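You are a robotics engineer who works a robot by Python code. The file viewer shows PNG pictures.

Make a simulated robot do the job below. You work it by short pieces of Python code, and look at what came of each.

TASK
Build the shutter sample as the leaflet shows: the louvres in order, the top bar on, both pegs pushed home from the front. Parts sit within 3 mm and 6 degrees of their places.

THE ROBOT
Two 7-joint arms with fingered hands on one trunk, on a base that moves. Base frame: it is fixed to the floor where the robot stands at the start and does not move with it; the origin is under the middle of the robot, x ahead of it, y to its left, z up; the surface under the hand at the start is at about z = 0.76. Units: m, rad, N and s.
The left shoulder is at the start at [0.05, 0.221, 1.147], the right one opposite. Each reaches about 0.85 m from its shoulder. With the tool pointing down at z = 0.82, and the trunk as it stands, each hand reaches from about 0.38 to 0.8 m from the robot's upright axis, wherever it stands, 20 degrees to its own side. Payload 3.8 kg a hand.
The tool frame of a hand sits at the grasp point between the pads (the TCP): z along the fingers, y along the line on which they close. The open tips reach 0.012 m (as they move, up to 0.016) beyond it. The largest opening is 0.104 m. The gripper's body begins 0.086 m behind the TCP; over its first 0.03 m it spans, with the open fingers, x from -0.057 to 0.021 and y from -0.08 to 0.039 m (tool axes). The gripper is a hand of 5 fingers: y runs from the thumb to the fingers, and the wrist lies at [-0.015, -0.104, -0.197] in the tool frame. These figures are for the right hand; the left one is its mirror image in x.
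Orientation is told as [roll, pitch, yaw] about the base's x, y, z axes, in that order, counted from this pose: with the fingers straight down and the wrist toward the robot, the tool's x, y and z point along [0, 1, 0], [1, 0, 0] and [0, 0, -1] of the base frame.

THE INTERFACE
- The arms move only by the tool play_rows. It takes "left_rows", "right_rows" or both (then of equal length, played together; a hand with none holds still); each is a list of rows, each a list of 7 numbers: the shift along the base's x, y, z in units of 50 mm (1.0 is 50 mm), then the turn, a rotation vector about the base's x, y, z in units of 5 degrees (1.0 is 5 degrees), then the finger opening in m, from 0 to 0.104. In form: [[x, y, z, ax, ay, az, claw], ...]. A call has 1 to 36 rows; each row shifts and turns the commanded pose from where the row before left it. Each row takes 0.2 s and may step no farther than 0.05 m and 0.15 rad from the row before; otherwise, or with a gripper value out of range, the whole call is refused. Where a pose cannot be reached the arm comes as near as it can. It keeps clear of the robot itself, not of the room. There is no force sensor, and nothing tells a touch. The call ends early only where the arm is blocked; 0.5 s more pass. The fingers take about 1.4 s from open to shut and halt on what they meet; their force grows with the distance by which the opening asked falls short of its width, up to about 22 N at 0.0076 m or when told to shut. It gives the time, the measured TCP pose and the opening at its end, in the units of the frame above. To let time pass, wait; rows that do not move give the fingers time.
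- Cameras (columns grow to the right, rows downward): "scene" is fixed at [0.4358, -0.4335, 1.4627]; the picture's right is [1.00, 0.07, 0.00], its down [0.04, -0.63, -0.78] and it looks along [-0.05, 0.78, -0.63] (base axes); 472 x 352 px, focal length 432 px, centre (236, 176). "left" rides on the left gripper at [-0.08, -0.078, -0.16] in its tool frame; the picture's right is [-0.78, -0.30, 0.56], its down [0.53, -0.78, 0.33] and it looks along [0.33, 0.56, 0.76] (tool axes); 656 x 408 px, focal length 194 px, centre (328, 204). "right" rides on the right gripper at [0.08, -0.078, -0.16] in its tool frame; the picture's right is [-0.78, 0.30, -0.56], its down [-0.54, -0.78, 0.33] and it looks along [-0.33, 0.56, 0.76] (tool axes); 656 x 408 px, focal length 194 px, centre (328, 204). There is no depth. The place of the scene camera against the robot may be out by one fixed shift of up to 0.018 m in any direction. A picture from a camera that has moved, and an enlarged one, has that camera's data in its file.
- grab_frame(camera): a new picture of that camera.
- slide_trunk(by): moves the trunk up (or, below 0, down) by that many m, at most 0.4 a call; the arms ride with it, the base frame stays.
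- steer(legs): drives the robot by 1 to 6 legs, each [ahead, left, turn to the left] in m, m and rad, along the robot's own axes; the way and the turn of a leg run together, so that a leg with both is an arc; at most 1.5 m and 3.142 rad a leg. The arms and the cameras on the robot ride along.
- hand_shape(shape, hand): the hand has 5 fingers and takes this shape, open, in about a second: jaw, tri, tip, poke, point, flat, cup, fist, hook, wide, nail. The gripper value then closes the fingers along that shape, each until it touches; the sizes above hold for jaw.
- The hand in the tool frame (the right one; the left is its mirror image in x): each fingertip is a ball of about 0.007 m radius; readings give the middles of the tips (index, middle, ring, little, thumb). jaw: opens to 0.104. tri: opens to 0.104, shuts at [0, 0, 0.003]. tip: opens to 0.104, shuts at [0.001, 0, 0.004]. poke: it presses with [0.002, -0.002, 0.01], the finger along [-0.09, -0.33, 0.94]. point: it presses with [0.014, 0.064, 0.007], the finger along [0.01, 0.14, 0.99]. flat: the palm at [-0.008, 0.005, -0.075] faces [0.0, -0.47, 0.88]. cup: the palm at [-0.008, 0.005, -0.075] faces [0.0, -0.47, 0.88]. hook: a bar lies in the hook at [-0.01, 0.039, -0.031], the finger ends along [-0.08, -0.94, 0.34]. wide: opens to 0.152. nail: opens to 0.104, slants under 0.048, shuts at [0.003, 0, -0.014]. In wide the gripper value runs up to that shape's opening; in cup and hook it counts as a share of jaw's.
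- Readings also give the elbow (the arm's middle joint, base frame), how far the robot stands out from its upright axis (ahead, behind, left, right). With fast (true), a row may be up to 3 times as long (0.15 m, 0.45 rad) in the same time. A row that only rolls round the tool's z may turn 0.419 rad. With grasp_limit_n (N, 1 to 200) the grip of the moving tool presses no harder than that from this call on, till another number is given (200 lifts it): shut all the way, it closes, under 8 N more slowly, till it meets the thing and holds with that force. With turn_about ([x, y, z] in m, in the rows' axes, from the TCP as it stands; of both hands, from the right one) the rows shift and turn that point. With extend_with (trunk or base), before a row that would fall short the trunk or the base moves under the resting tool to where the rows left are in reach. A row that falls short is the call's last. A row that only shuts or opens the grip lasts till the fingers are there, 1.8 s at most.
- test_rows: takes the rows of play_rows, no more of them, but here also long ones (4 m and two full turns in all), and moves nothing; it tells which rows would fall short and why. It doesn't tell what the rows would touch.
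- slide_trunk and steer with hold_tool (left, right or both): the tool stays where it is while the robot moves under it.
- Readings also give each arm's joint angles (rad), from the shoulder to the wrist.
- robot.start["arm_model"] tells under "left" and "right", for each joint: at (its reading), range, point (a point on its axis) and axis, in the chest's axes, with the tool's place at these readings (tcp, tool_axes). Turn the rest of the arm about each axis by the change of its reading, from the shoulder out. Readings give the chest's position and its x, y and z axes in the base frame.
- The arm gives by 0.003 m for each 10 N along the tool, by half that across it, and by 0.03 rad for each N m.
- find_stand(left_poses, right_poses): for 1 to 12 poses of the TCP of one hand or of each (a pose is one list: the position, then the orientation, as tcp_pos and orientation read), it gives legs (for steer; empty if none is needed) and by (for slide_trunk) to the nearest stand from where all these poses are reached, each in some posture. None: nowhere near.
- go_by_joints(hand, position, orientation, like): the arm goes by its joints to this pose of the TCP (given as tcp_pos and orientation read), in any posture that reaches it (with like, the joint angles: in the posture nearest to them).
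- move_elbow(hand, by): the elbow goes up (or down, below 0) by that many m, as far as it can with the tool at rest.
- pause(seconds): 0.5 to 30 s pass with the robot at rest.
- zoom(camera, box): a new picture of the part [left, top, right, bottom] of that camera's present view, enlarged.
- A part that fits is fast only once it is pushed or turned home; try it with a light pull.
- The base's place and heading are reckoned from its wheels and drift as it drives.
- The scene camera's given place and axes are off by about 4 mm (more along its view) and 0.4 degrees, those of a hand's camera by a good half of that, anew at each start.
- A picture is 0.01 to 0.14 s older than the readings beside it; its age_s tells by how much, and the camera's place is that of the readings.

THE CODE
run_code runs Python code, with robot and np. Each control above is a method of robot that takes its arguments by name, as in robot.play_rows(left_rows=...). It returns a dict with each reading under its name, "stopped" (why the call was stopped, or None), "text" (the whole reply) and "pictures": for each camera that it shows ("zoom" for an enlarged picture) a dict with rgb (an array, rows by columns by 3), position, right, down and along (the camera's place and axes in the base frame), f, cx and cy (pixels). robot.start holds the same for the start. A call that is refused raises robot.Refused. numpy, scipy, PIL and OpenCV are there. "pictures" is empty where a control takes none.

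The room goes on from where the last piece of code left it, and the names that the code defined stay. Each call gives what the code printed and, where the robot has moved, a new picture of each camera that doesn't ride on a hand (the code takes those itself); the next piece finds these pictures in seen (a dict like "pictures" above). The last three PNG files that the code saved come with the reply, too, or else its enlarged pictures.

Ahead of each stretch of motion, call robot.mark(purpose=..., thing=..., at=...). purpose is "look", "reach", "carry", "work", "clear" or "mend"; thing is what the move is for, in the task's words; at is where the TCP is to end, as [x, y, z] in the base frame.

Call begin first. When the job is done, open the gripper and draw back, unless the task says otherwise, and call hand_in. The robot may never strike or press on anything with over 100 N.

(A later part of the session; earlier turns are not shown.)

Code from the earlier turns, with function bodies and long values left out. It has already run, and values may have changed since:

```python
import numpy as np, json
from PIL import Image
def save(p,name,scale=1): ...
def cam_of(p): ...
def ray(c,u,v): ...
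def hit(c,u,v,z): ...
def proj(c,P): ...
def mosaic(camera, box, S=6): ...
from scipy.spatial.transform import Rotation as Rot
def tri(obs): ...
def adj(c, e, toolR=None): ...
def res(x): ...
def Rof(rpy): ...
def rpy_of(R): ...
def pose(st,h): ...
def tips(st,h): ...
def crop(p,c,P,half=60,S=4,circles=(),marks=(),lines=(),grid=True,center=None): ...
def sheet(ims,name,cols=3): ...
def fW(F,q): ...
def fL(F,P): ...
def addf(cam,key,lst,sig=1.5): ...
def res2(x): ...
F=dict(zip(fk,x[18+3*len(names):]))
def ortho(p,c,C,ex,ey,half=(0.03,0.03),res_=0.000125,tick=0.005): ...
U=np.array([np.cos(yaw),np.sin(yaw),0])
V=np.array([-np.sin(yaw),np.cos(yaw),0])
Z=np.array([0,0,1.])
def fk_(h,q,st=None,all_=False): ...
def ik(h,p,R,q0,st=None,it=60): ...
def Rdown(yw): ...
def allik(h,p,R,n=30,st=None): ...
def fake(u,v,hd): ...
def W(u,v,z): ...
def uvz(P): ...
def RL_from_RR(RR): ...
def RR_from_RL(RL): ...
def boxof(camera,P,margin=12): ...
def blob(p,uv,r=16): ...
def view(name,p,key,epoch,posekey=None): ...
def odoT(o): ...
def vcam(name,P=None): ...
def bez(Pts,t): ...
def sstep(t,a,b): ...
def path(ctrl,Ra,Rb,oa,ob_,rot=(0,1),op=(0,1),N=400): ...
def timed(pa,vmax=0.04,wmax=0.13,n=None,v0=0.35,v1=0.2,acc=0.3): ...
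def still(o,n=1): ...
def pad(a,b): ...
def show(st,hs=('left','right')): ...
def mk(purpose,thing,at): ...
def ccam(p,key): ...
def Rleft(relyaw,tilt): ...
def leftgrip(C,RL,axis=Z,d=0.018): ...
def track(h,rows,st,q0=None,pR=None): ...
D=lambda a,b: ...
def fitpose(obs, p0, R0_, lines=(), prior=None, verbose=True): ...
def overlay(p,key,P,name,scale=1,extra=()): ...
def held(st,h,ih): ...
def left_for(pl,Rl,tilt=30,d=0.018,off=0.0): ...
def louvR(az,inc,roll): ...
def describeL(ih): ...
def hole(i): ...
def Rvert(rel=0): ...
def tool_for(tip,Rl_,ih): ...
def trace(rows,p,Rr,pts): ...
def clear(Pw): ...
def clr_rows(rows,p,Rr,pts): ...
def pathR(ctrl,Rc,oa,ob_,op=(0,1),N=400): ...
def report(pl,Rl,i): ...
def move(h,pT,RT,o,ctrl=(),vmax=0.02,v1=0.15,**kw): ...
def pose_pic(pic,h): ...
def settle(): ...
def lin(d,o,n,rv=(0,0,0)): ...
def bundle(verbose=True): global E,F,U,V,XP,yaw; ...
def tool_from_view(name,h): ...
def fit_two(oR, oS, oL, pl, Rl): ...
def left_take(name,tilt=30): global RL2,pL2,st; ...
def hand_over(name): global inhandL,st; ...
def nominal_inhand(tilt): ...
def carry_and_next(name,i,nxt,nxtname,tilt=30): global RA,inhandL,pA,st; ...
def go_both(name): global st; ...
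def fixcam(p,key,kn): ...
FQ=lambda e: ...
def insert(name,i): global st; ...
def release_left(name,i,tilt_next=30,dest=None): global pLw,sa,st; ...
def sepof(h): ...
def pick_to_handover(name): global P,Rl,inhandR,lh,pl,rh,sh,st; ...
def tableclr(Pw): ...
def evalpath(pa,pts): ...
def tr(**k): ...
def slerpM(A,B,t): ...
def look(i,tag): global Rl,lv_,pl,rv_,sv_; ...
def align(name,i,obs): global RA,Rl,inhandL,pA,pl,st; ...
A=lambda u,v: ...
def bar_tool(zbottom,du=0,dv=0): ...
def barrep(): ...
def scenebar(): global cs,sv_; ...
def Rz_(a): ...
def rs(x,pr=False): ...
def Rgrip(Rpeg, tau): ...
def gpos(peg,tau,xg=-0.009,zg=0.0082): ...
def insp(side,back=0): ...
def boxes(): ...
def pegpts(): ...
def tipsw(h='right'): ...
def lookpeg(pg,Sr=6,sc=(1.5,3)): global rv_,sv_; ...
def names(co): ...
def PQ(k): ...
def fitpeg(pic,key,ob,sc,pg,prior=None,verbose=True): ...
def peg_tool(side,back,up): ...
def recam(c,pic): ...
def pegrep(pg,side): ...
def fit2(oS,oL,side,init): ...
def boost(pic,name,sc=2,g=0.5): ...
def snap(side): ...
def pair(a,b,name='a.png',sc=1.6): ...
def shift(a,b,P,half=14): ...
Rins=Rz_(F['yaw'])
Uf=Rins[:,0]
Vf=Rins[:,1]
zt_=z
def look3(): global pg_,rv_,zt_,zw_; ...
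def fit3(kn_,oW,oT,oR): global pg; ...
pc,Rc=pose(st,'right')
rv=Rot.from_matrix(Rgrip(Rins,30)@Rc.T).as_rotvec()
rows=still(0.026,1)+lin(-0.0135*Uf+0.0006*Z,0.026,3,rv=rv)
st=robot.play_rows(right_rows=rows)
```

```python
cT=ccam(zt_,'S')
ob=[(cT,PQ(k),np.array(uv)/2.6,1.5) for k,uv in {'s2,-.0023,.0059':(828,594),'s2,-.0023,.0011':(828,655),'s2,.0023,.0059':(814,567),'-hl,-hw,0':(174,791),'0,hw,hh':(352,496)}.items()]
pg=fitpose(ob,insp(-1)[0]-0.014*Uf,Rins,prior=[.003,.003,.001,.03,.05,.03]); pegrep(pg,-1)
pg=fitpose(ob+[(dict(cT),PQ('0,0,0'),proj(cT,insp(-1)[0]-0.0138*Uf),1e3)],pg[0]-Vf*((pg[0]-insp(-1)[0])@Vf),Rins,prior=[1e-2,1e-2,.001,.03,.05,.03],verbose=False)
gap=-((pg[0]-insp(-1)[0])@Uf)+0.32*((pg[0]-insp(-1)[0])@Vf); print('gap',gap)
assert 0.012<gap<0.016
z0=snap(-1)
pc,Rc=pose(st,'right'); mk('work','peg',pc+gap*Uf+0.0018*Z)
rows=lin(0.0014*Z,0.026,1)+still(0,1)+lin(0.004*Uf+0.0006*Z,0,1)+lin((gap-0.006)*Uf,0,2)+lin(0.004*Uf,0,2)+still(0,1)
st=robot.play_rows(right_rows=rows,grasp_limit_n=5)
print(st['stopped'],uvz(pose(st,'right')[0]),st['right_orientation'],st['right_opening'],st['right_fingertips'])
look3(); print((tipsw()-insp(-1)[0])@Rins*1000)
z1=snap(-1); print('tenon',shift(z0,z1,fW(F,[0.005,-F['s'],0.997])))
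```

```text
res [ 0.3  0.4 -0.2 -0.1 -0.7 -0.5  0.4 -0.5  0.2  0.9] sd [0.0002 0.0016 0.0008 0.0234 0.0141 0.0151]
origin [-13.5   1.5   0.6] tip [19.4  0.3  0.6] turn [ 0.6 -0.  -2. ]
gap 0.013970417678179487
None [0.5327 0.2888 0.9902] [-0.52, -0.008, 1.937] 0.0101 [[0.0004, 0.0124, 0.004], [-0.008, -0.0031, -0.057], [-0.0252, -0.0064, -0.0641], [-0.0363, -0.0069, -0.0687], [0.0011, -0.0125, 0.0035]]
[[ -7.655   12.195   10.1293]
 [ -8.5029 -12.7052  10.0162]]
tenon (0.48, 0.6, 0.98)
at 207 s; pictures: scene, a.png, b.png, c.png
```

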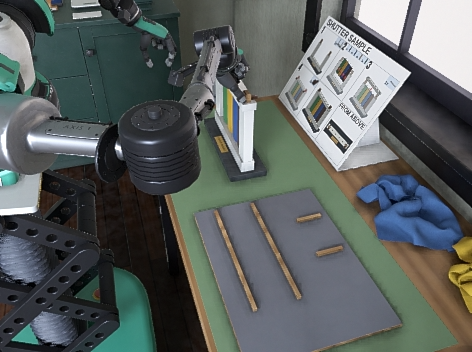

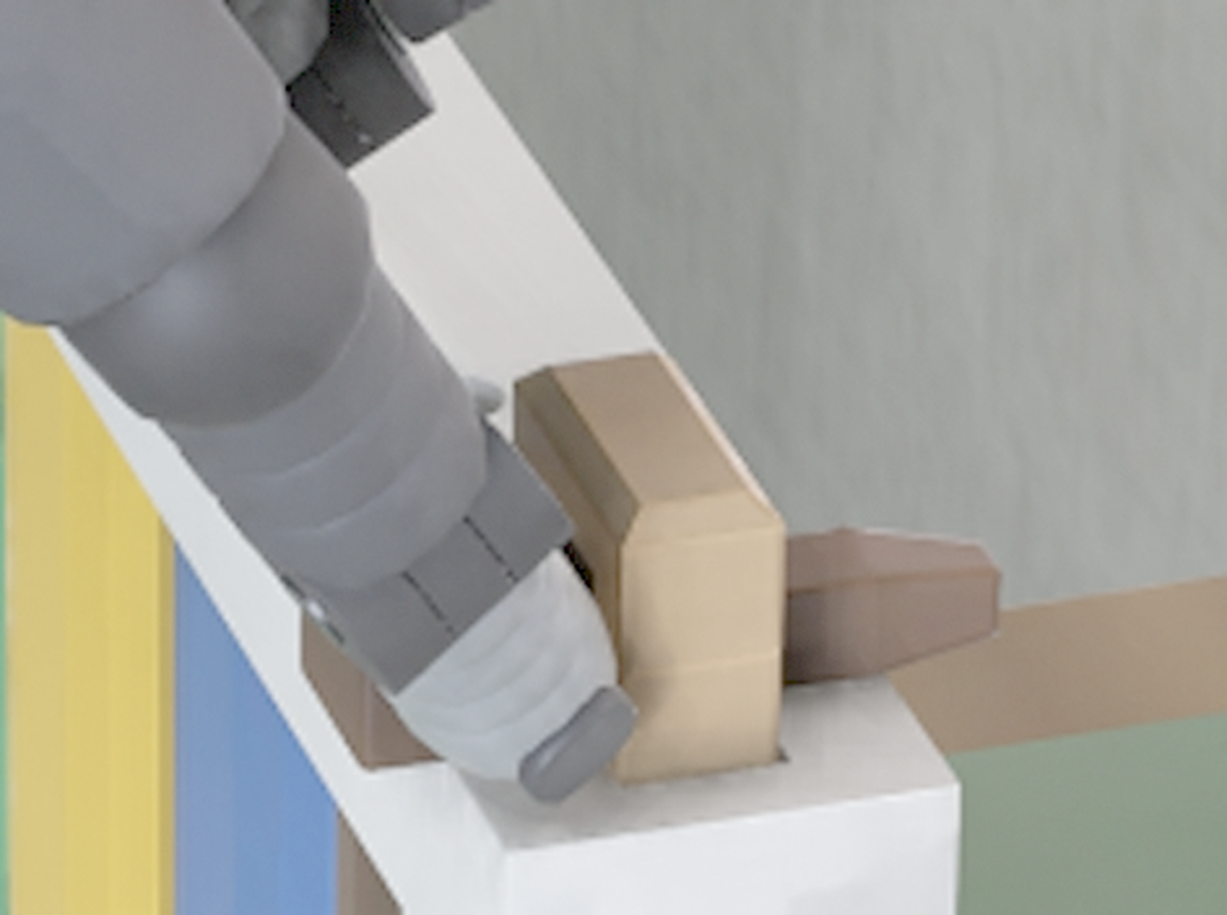

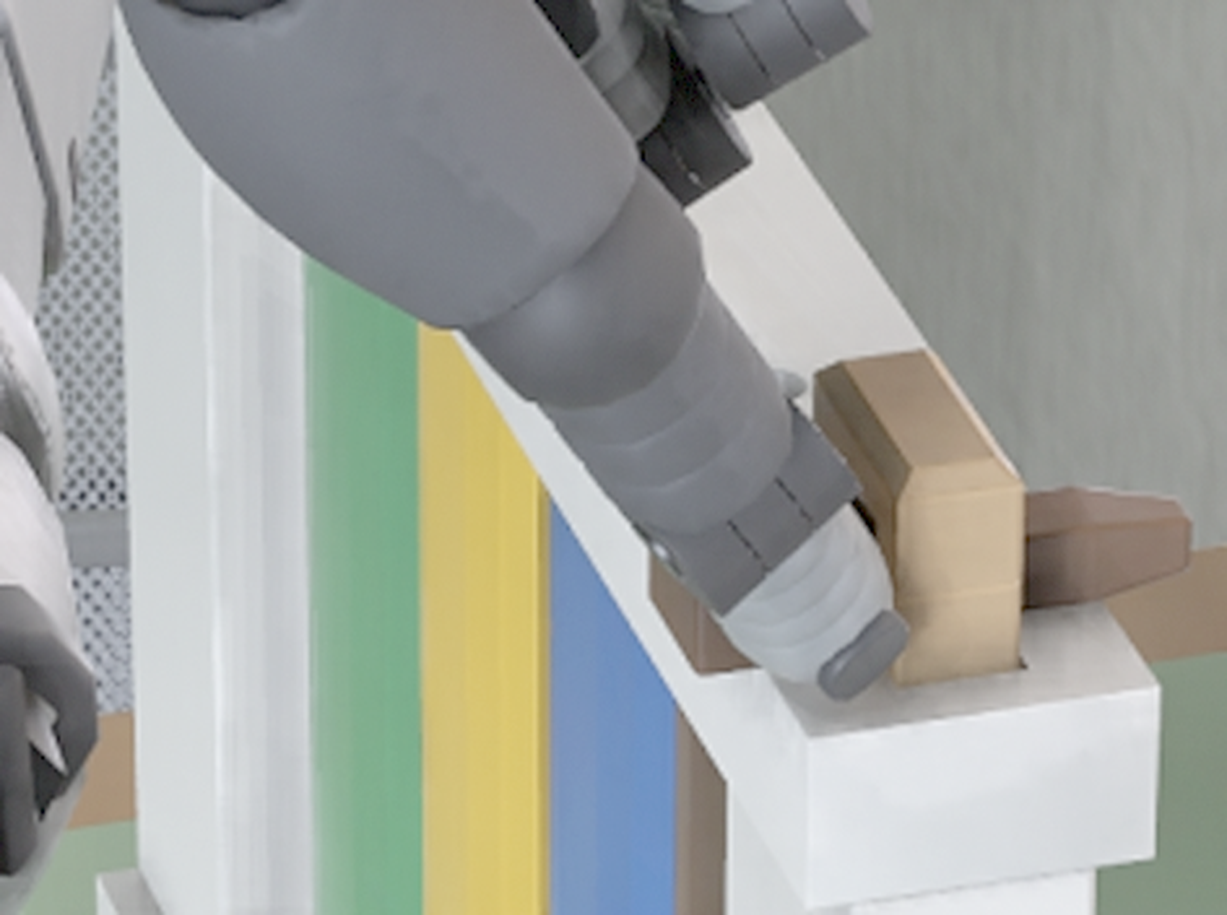

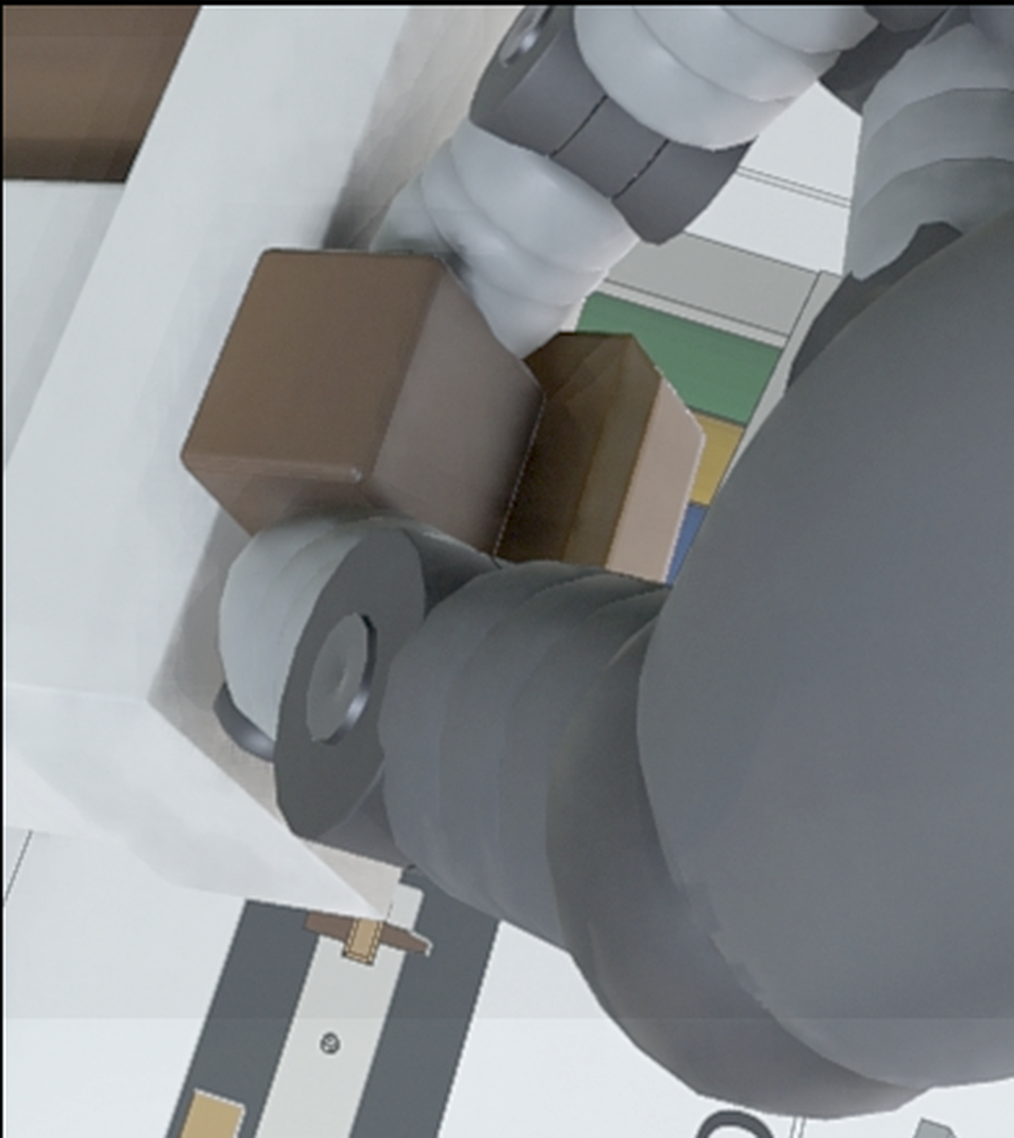

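```python
fit3({'a':(146,699),'c':(390,921),'g':(633,333)},
 {'-hl,-hw,0':(699,675),'-hl,hw,0':(650,594),'s1,sw,sh':(1074,486)},
 {'s2,-.0023,.0059':(1000,571),'s2,-.0023,.0011':(998,631),'s2,.0023,.0059':(979,541),'s1,sw,sh':(846,527),'s1,-sw,sh':(876,578),'s1,-sw,0':(876,675),'-hl,-hw,0':(367,770),'-hl,hw,0':(301,667)},
 {'-hl,hw,0':(265,249),'-hl,-hw,0':(179,463),'-hl,hw,hh':(444,253),'-hl,-hw,hh':(362,480),'0,hw,hh':(545,397)})
```

```text
cam R [ 0.0017 -0.0001  0.0007  0.0003  0.0008  0.0031] [-0.7 -0.8 -1.9 -1.2  2.7  2. ]
res [ 0.1 -0.6 -0.3 -0.3 -0.3  1.5  0.5 -0.8  0.3 -0.9  0.5 -0.7 -0.3  1.2  0.8  1.2  0.  -1.2 -0.6 -0.6 -0.3 -0.6  0.2 -0.4  0.3  0.5 -1.1  0.3 -0.9  0.4 -0.2
 -0.6] sd [0.0001 0.0004 0.0002 0.0146 0.0092 0.0112]
origin [-0.4  0.4  1. ] tip [32.5  0.7  0.7] turn [0.2 0.6 0.5]
s1,-sw,0 [22.6 -3.4  0.8]
s1,sw,0 [22.5  4.6  0.8]
s1,-sw,sh [22.7 -3.4  7.6]
s1,sw,sh [22.6  4.6  7.6]
s2,0,.0035 [32.6  0.7  4.2]
tips in peg [[ -7.3  11.9   9. ]
 [ -8.4 -13.    9. ]]
at 207 s; pictures: none, as the robot has not moved
```

```python
st=robot.play_rows(right_rows=lin(0.0012*Uf,0,1)+still(0,1))
print(st['stopped'],uvz(pose(st,'right')[0]),st['right_opening'],st['right_fingertips'])
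z2=snap(-1); pair(z1,z2)
print('tip',shift(z1,z2,insp(-1)[0]+0.031*Uf+0.004*Z),'tenon',shift(z1,z2,fW(F,[0.004,-F['s']-0.008,0.997])))
```

```text
None [0.5333 0.2891 0.9906] 0.01 [[0.0001, 0.0135, 0.0038], [-0.008, -0.0031, -0.057], [-0.0253, -0.0051, -0.0642], [-0.0353, -0.006, -0.0696], [0.0011, -0.0125, 0.0035]]
tip (-0.02, -0.06, 0.98) tenon (0.03, -0.03, 0.99)
at 208 s; pictures: scene, a.png
```

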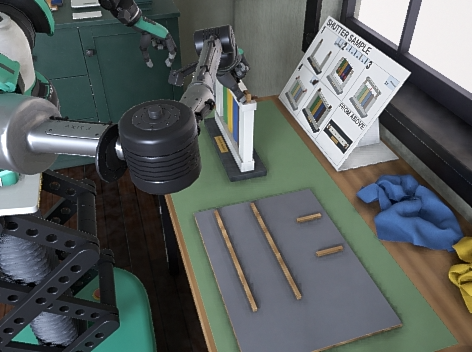

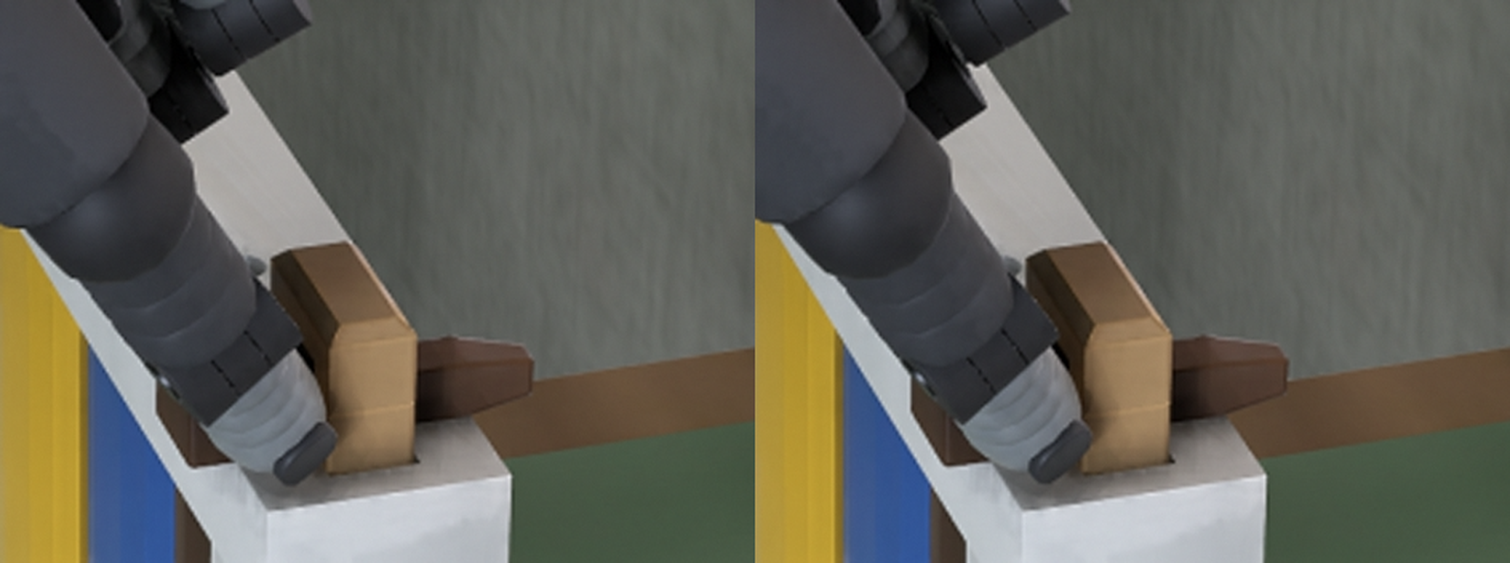

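```python
pc,Rc=pose(st,'right')
pE=pc-0.12*U-0.03*V+0.05*Z
rows=still(0.034,1)+timed(path([pc,pc-0.04*U+0.035*Z,pE],Rc,Rc,0.034,0.07,op=(0.3,1)),vmax=0.035,v0=0.2,v1=0.25)
t_=tr(right_rows=rows); print(len(rows),t_)
if 'every row' in t_:
    mk('clear','peg',pE)
    st=robot.play_rows(right_rows=rows)
    print(st['stopped'],[l for l in st['text'].split('\n') if 'reach' in l],uvz(pose(st,'right')[0]),st['right_opening'])
    Q=np.array([fW(F,[a,b,z]) for a in(-0.05,0.05) for b in(-0.15,0.15) for z in(0.76,1.0)])
    sf=mosaic('scene',boxof('scene',Q,4),S=6); overlay(sf,'S',[],'a.png',1.5)
    rf=mosaic('right',boxof('right',Q,4),S=5); overlay(rf,'R',[],'b.png',1)
    lf=mosaic('left',boxof('left',Q,4),S=4); overlay(lf,'L',[],'c.png',1); print(sf['rgb'].shape,rf['rgb'].shape,lf['rgb'].shape)
```

```text
7 every row is in reach
None [] [0.417  0.2595 1.0398] 0.0691
(876, 486, 3) (810, 825, 3) (732, 1384, 3)
at 210 s; pictures: scene, a.png, b.png, c.png
```

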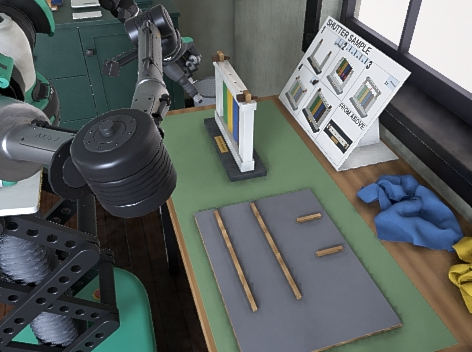

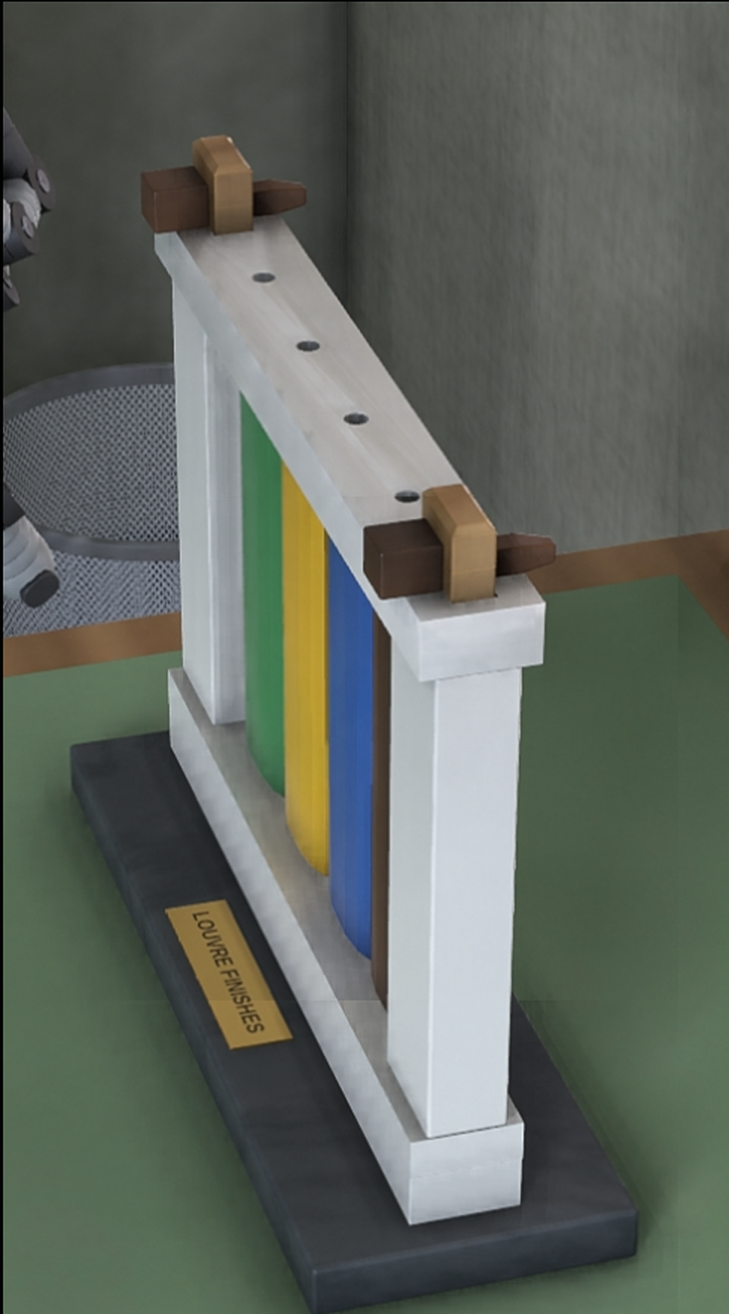

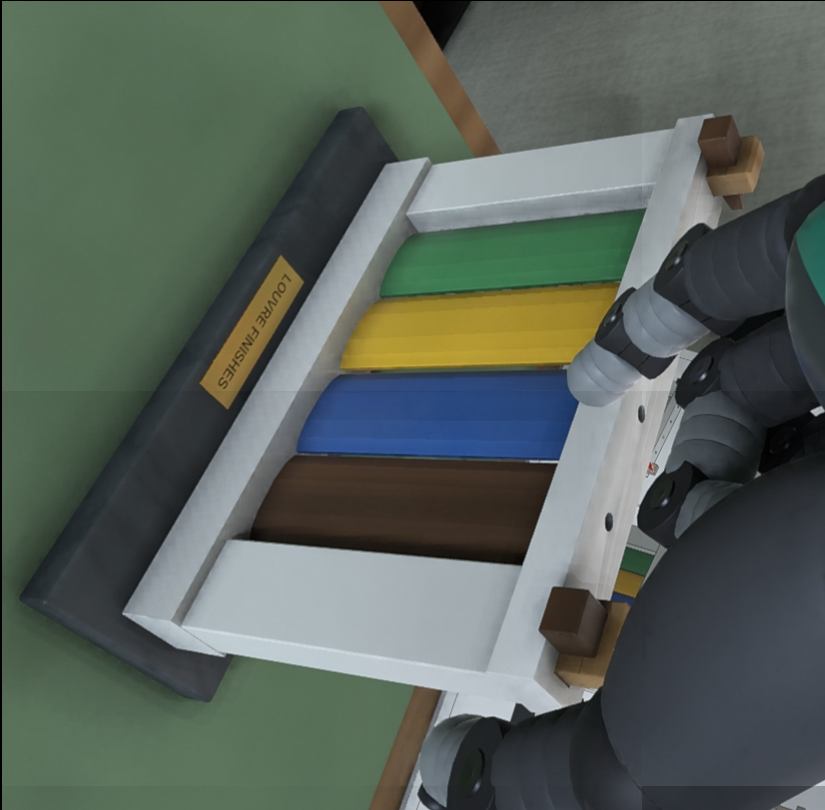

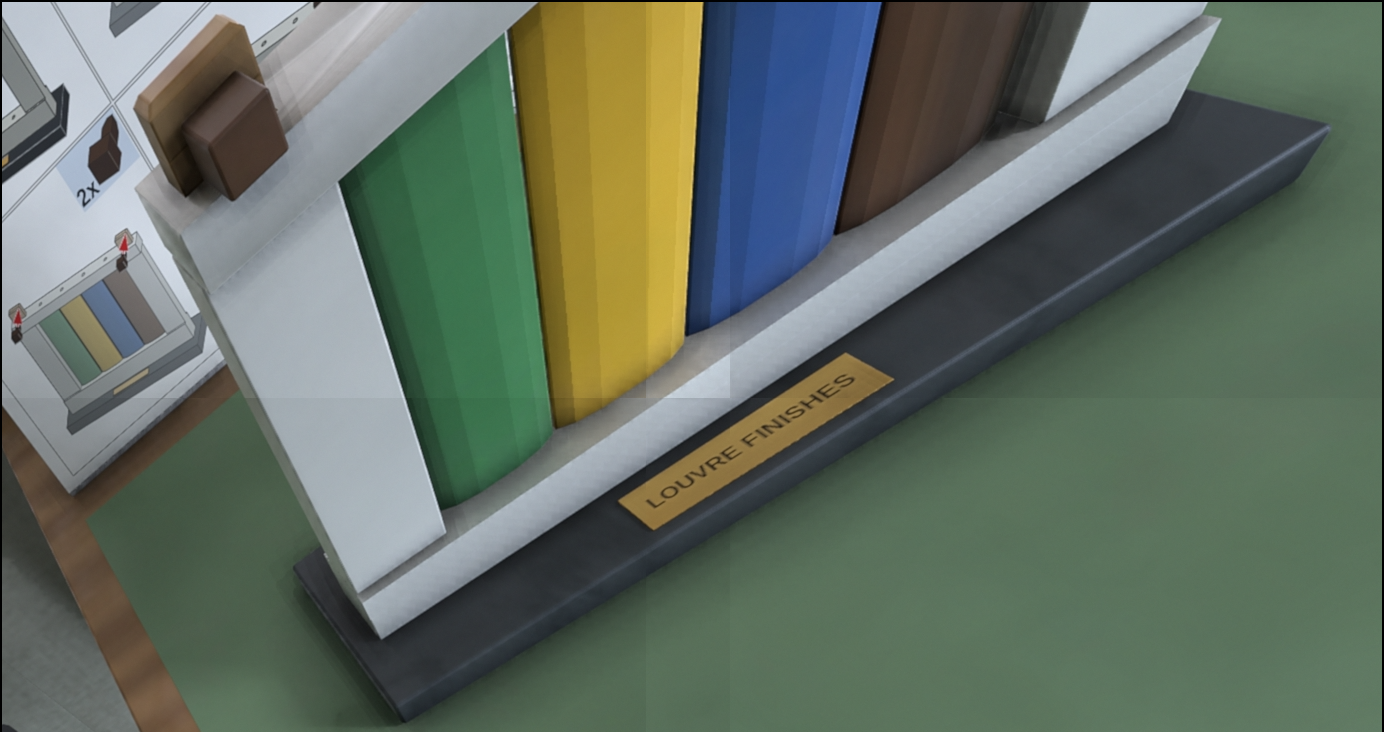

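```python
rf6=mosaic('right',boxof('right',[fW(F,[a,b,F['zr']]) for a in(-0.03,0.03) for b in(-0.145,0.145)],4),S=6)
cR=ccam(rf6,'R'); cL=ccam(lf,'L')
C_=fW(F,[0,0,F['zr']])
i1=ortho(rf6,cR,C_,-Vf,Uf,half=(0.145,0.025),res_=0.0002); i2=ortho(lf,cL,C_,-Vf,Uf,half=(0.145,0.025),res_=0.0002); i3=ortho(sf,ccam(sf,'S'),C_,-Vf,Uf,half=(0.145,0.025),res_=0.0002)
im=np.vstack([np.array(i) for i in(i1,i2,i3)]); Image.fromarray((255*(im/255.)**0.7).astype(np.uint8)).save('a.png')
zl=robot.zoom(camera='scene',box=boxof('scene',[insp(1)[0]+0.008*U+0.008*Z],12))['pictures']['zoom']; zr=robot.zoom(camera='scene',box=boxof('scene',[insp(-1)[0]+0.008*U+0.008*Z],14))['pictures']['zoom']
ims=[]
for z,sd in((zl,1),(zr,-1)):
    P=insp(sd)[0]+pegpts()@Rins.T; ims.append(np.array(overlay(z,'S',P,None,1.6)))
Image.fromarray(np.hstack(ims)).save('b.png')
lz=mosaic('scene',[275,12,415,176],S=6); overlay(lz,'S',[],'c.png',1.3)
```

```text
at 210 s; pictures: a.png, b.png, c.png
```

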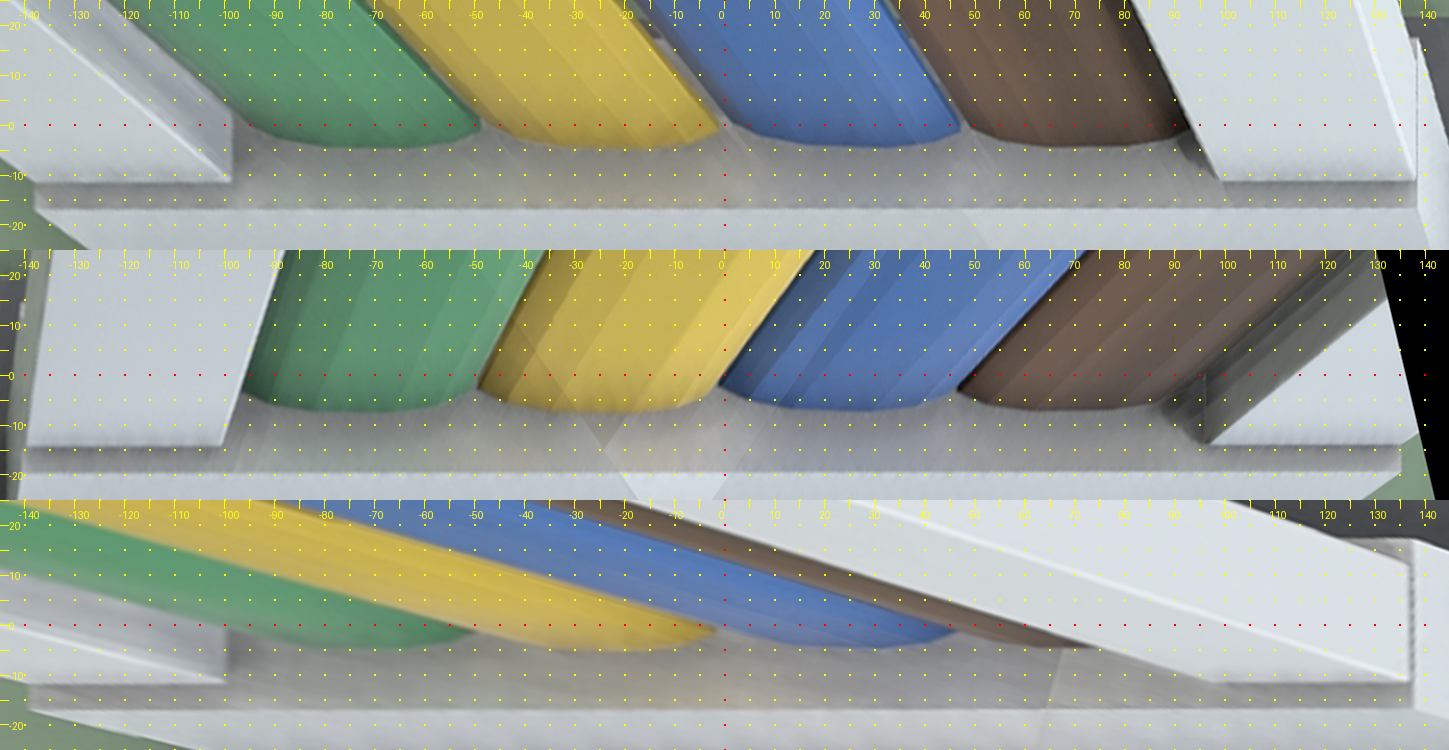

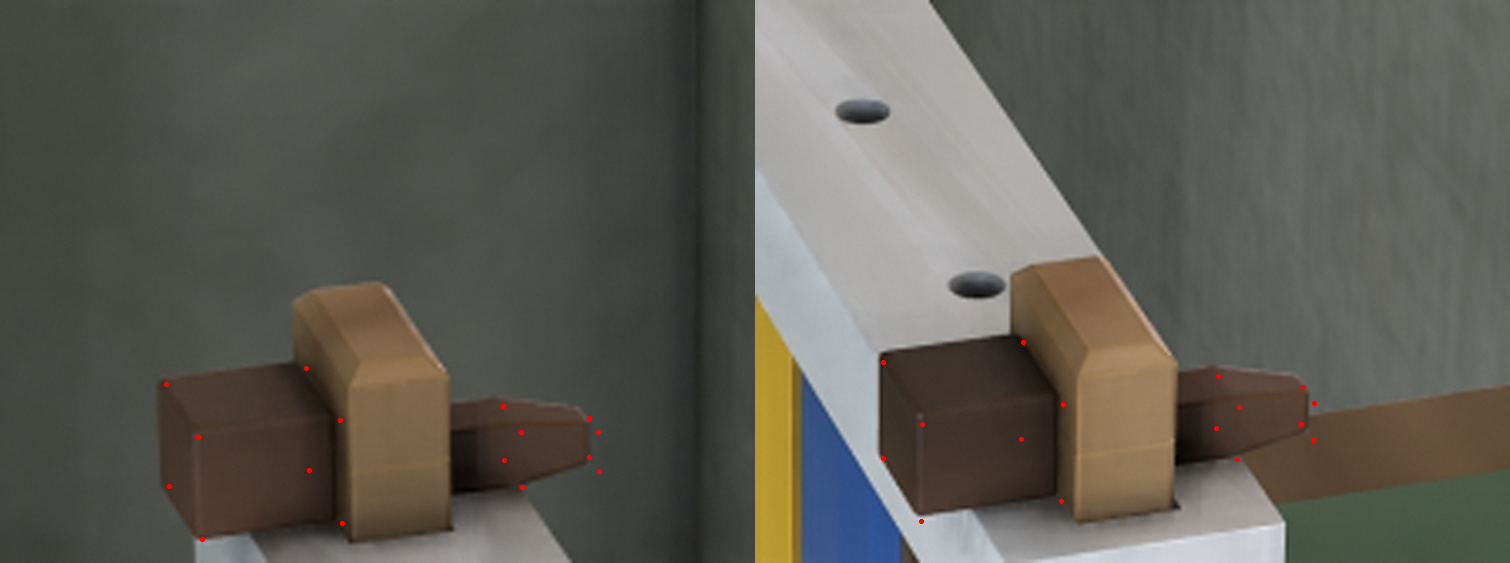

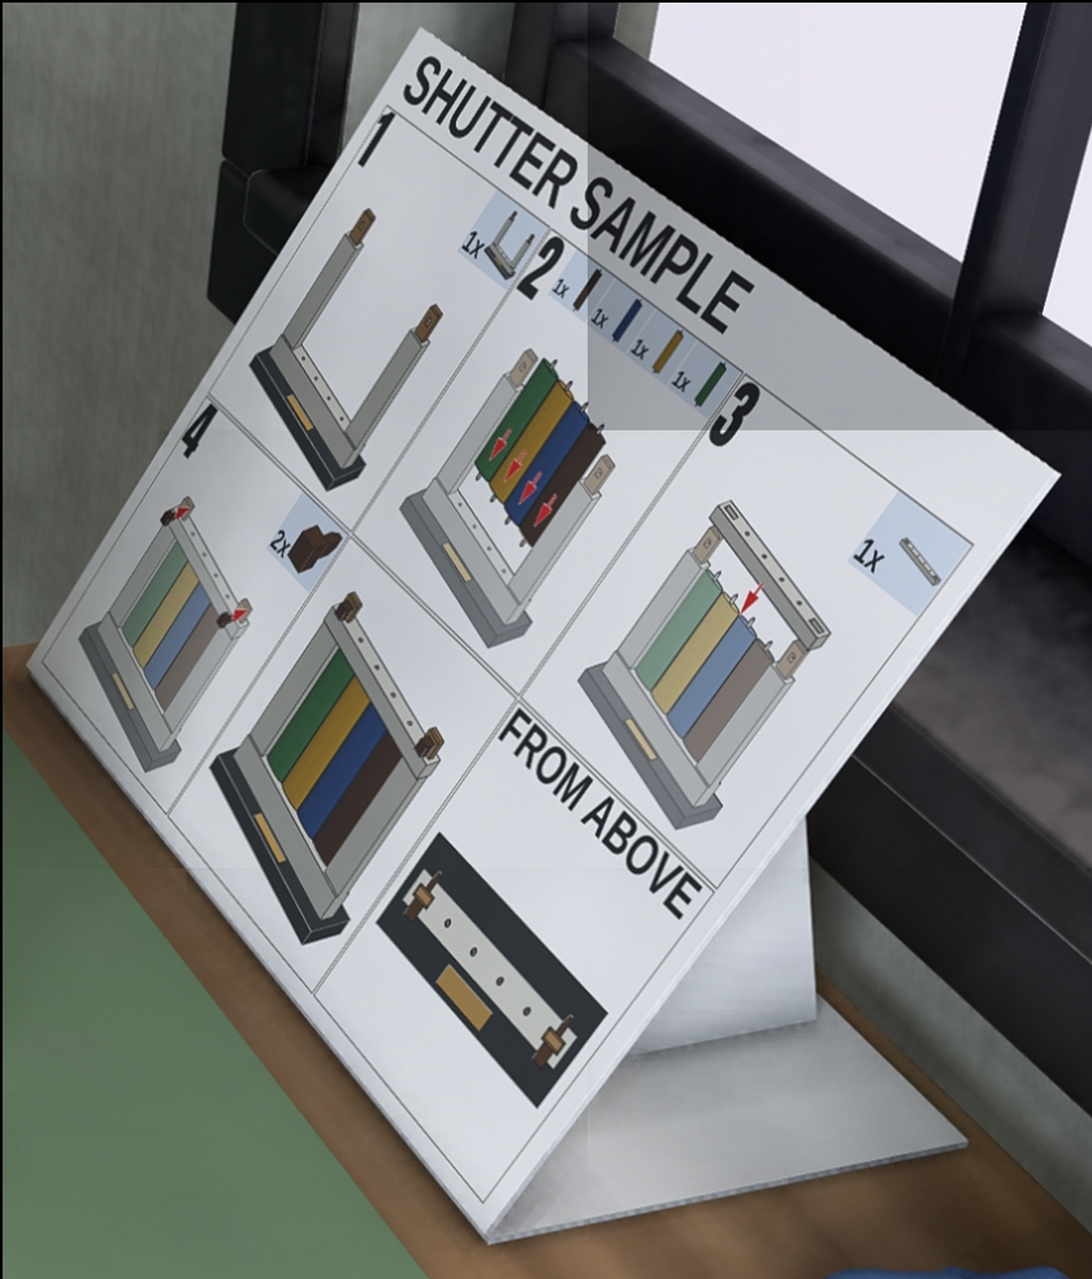

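Request:
hand_in()

```text
Handed in.
```

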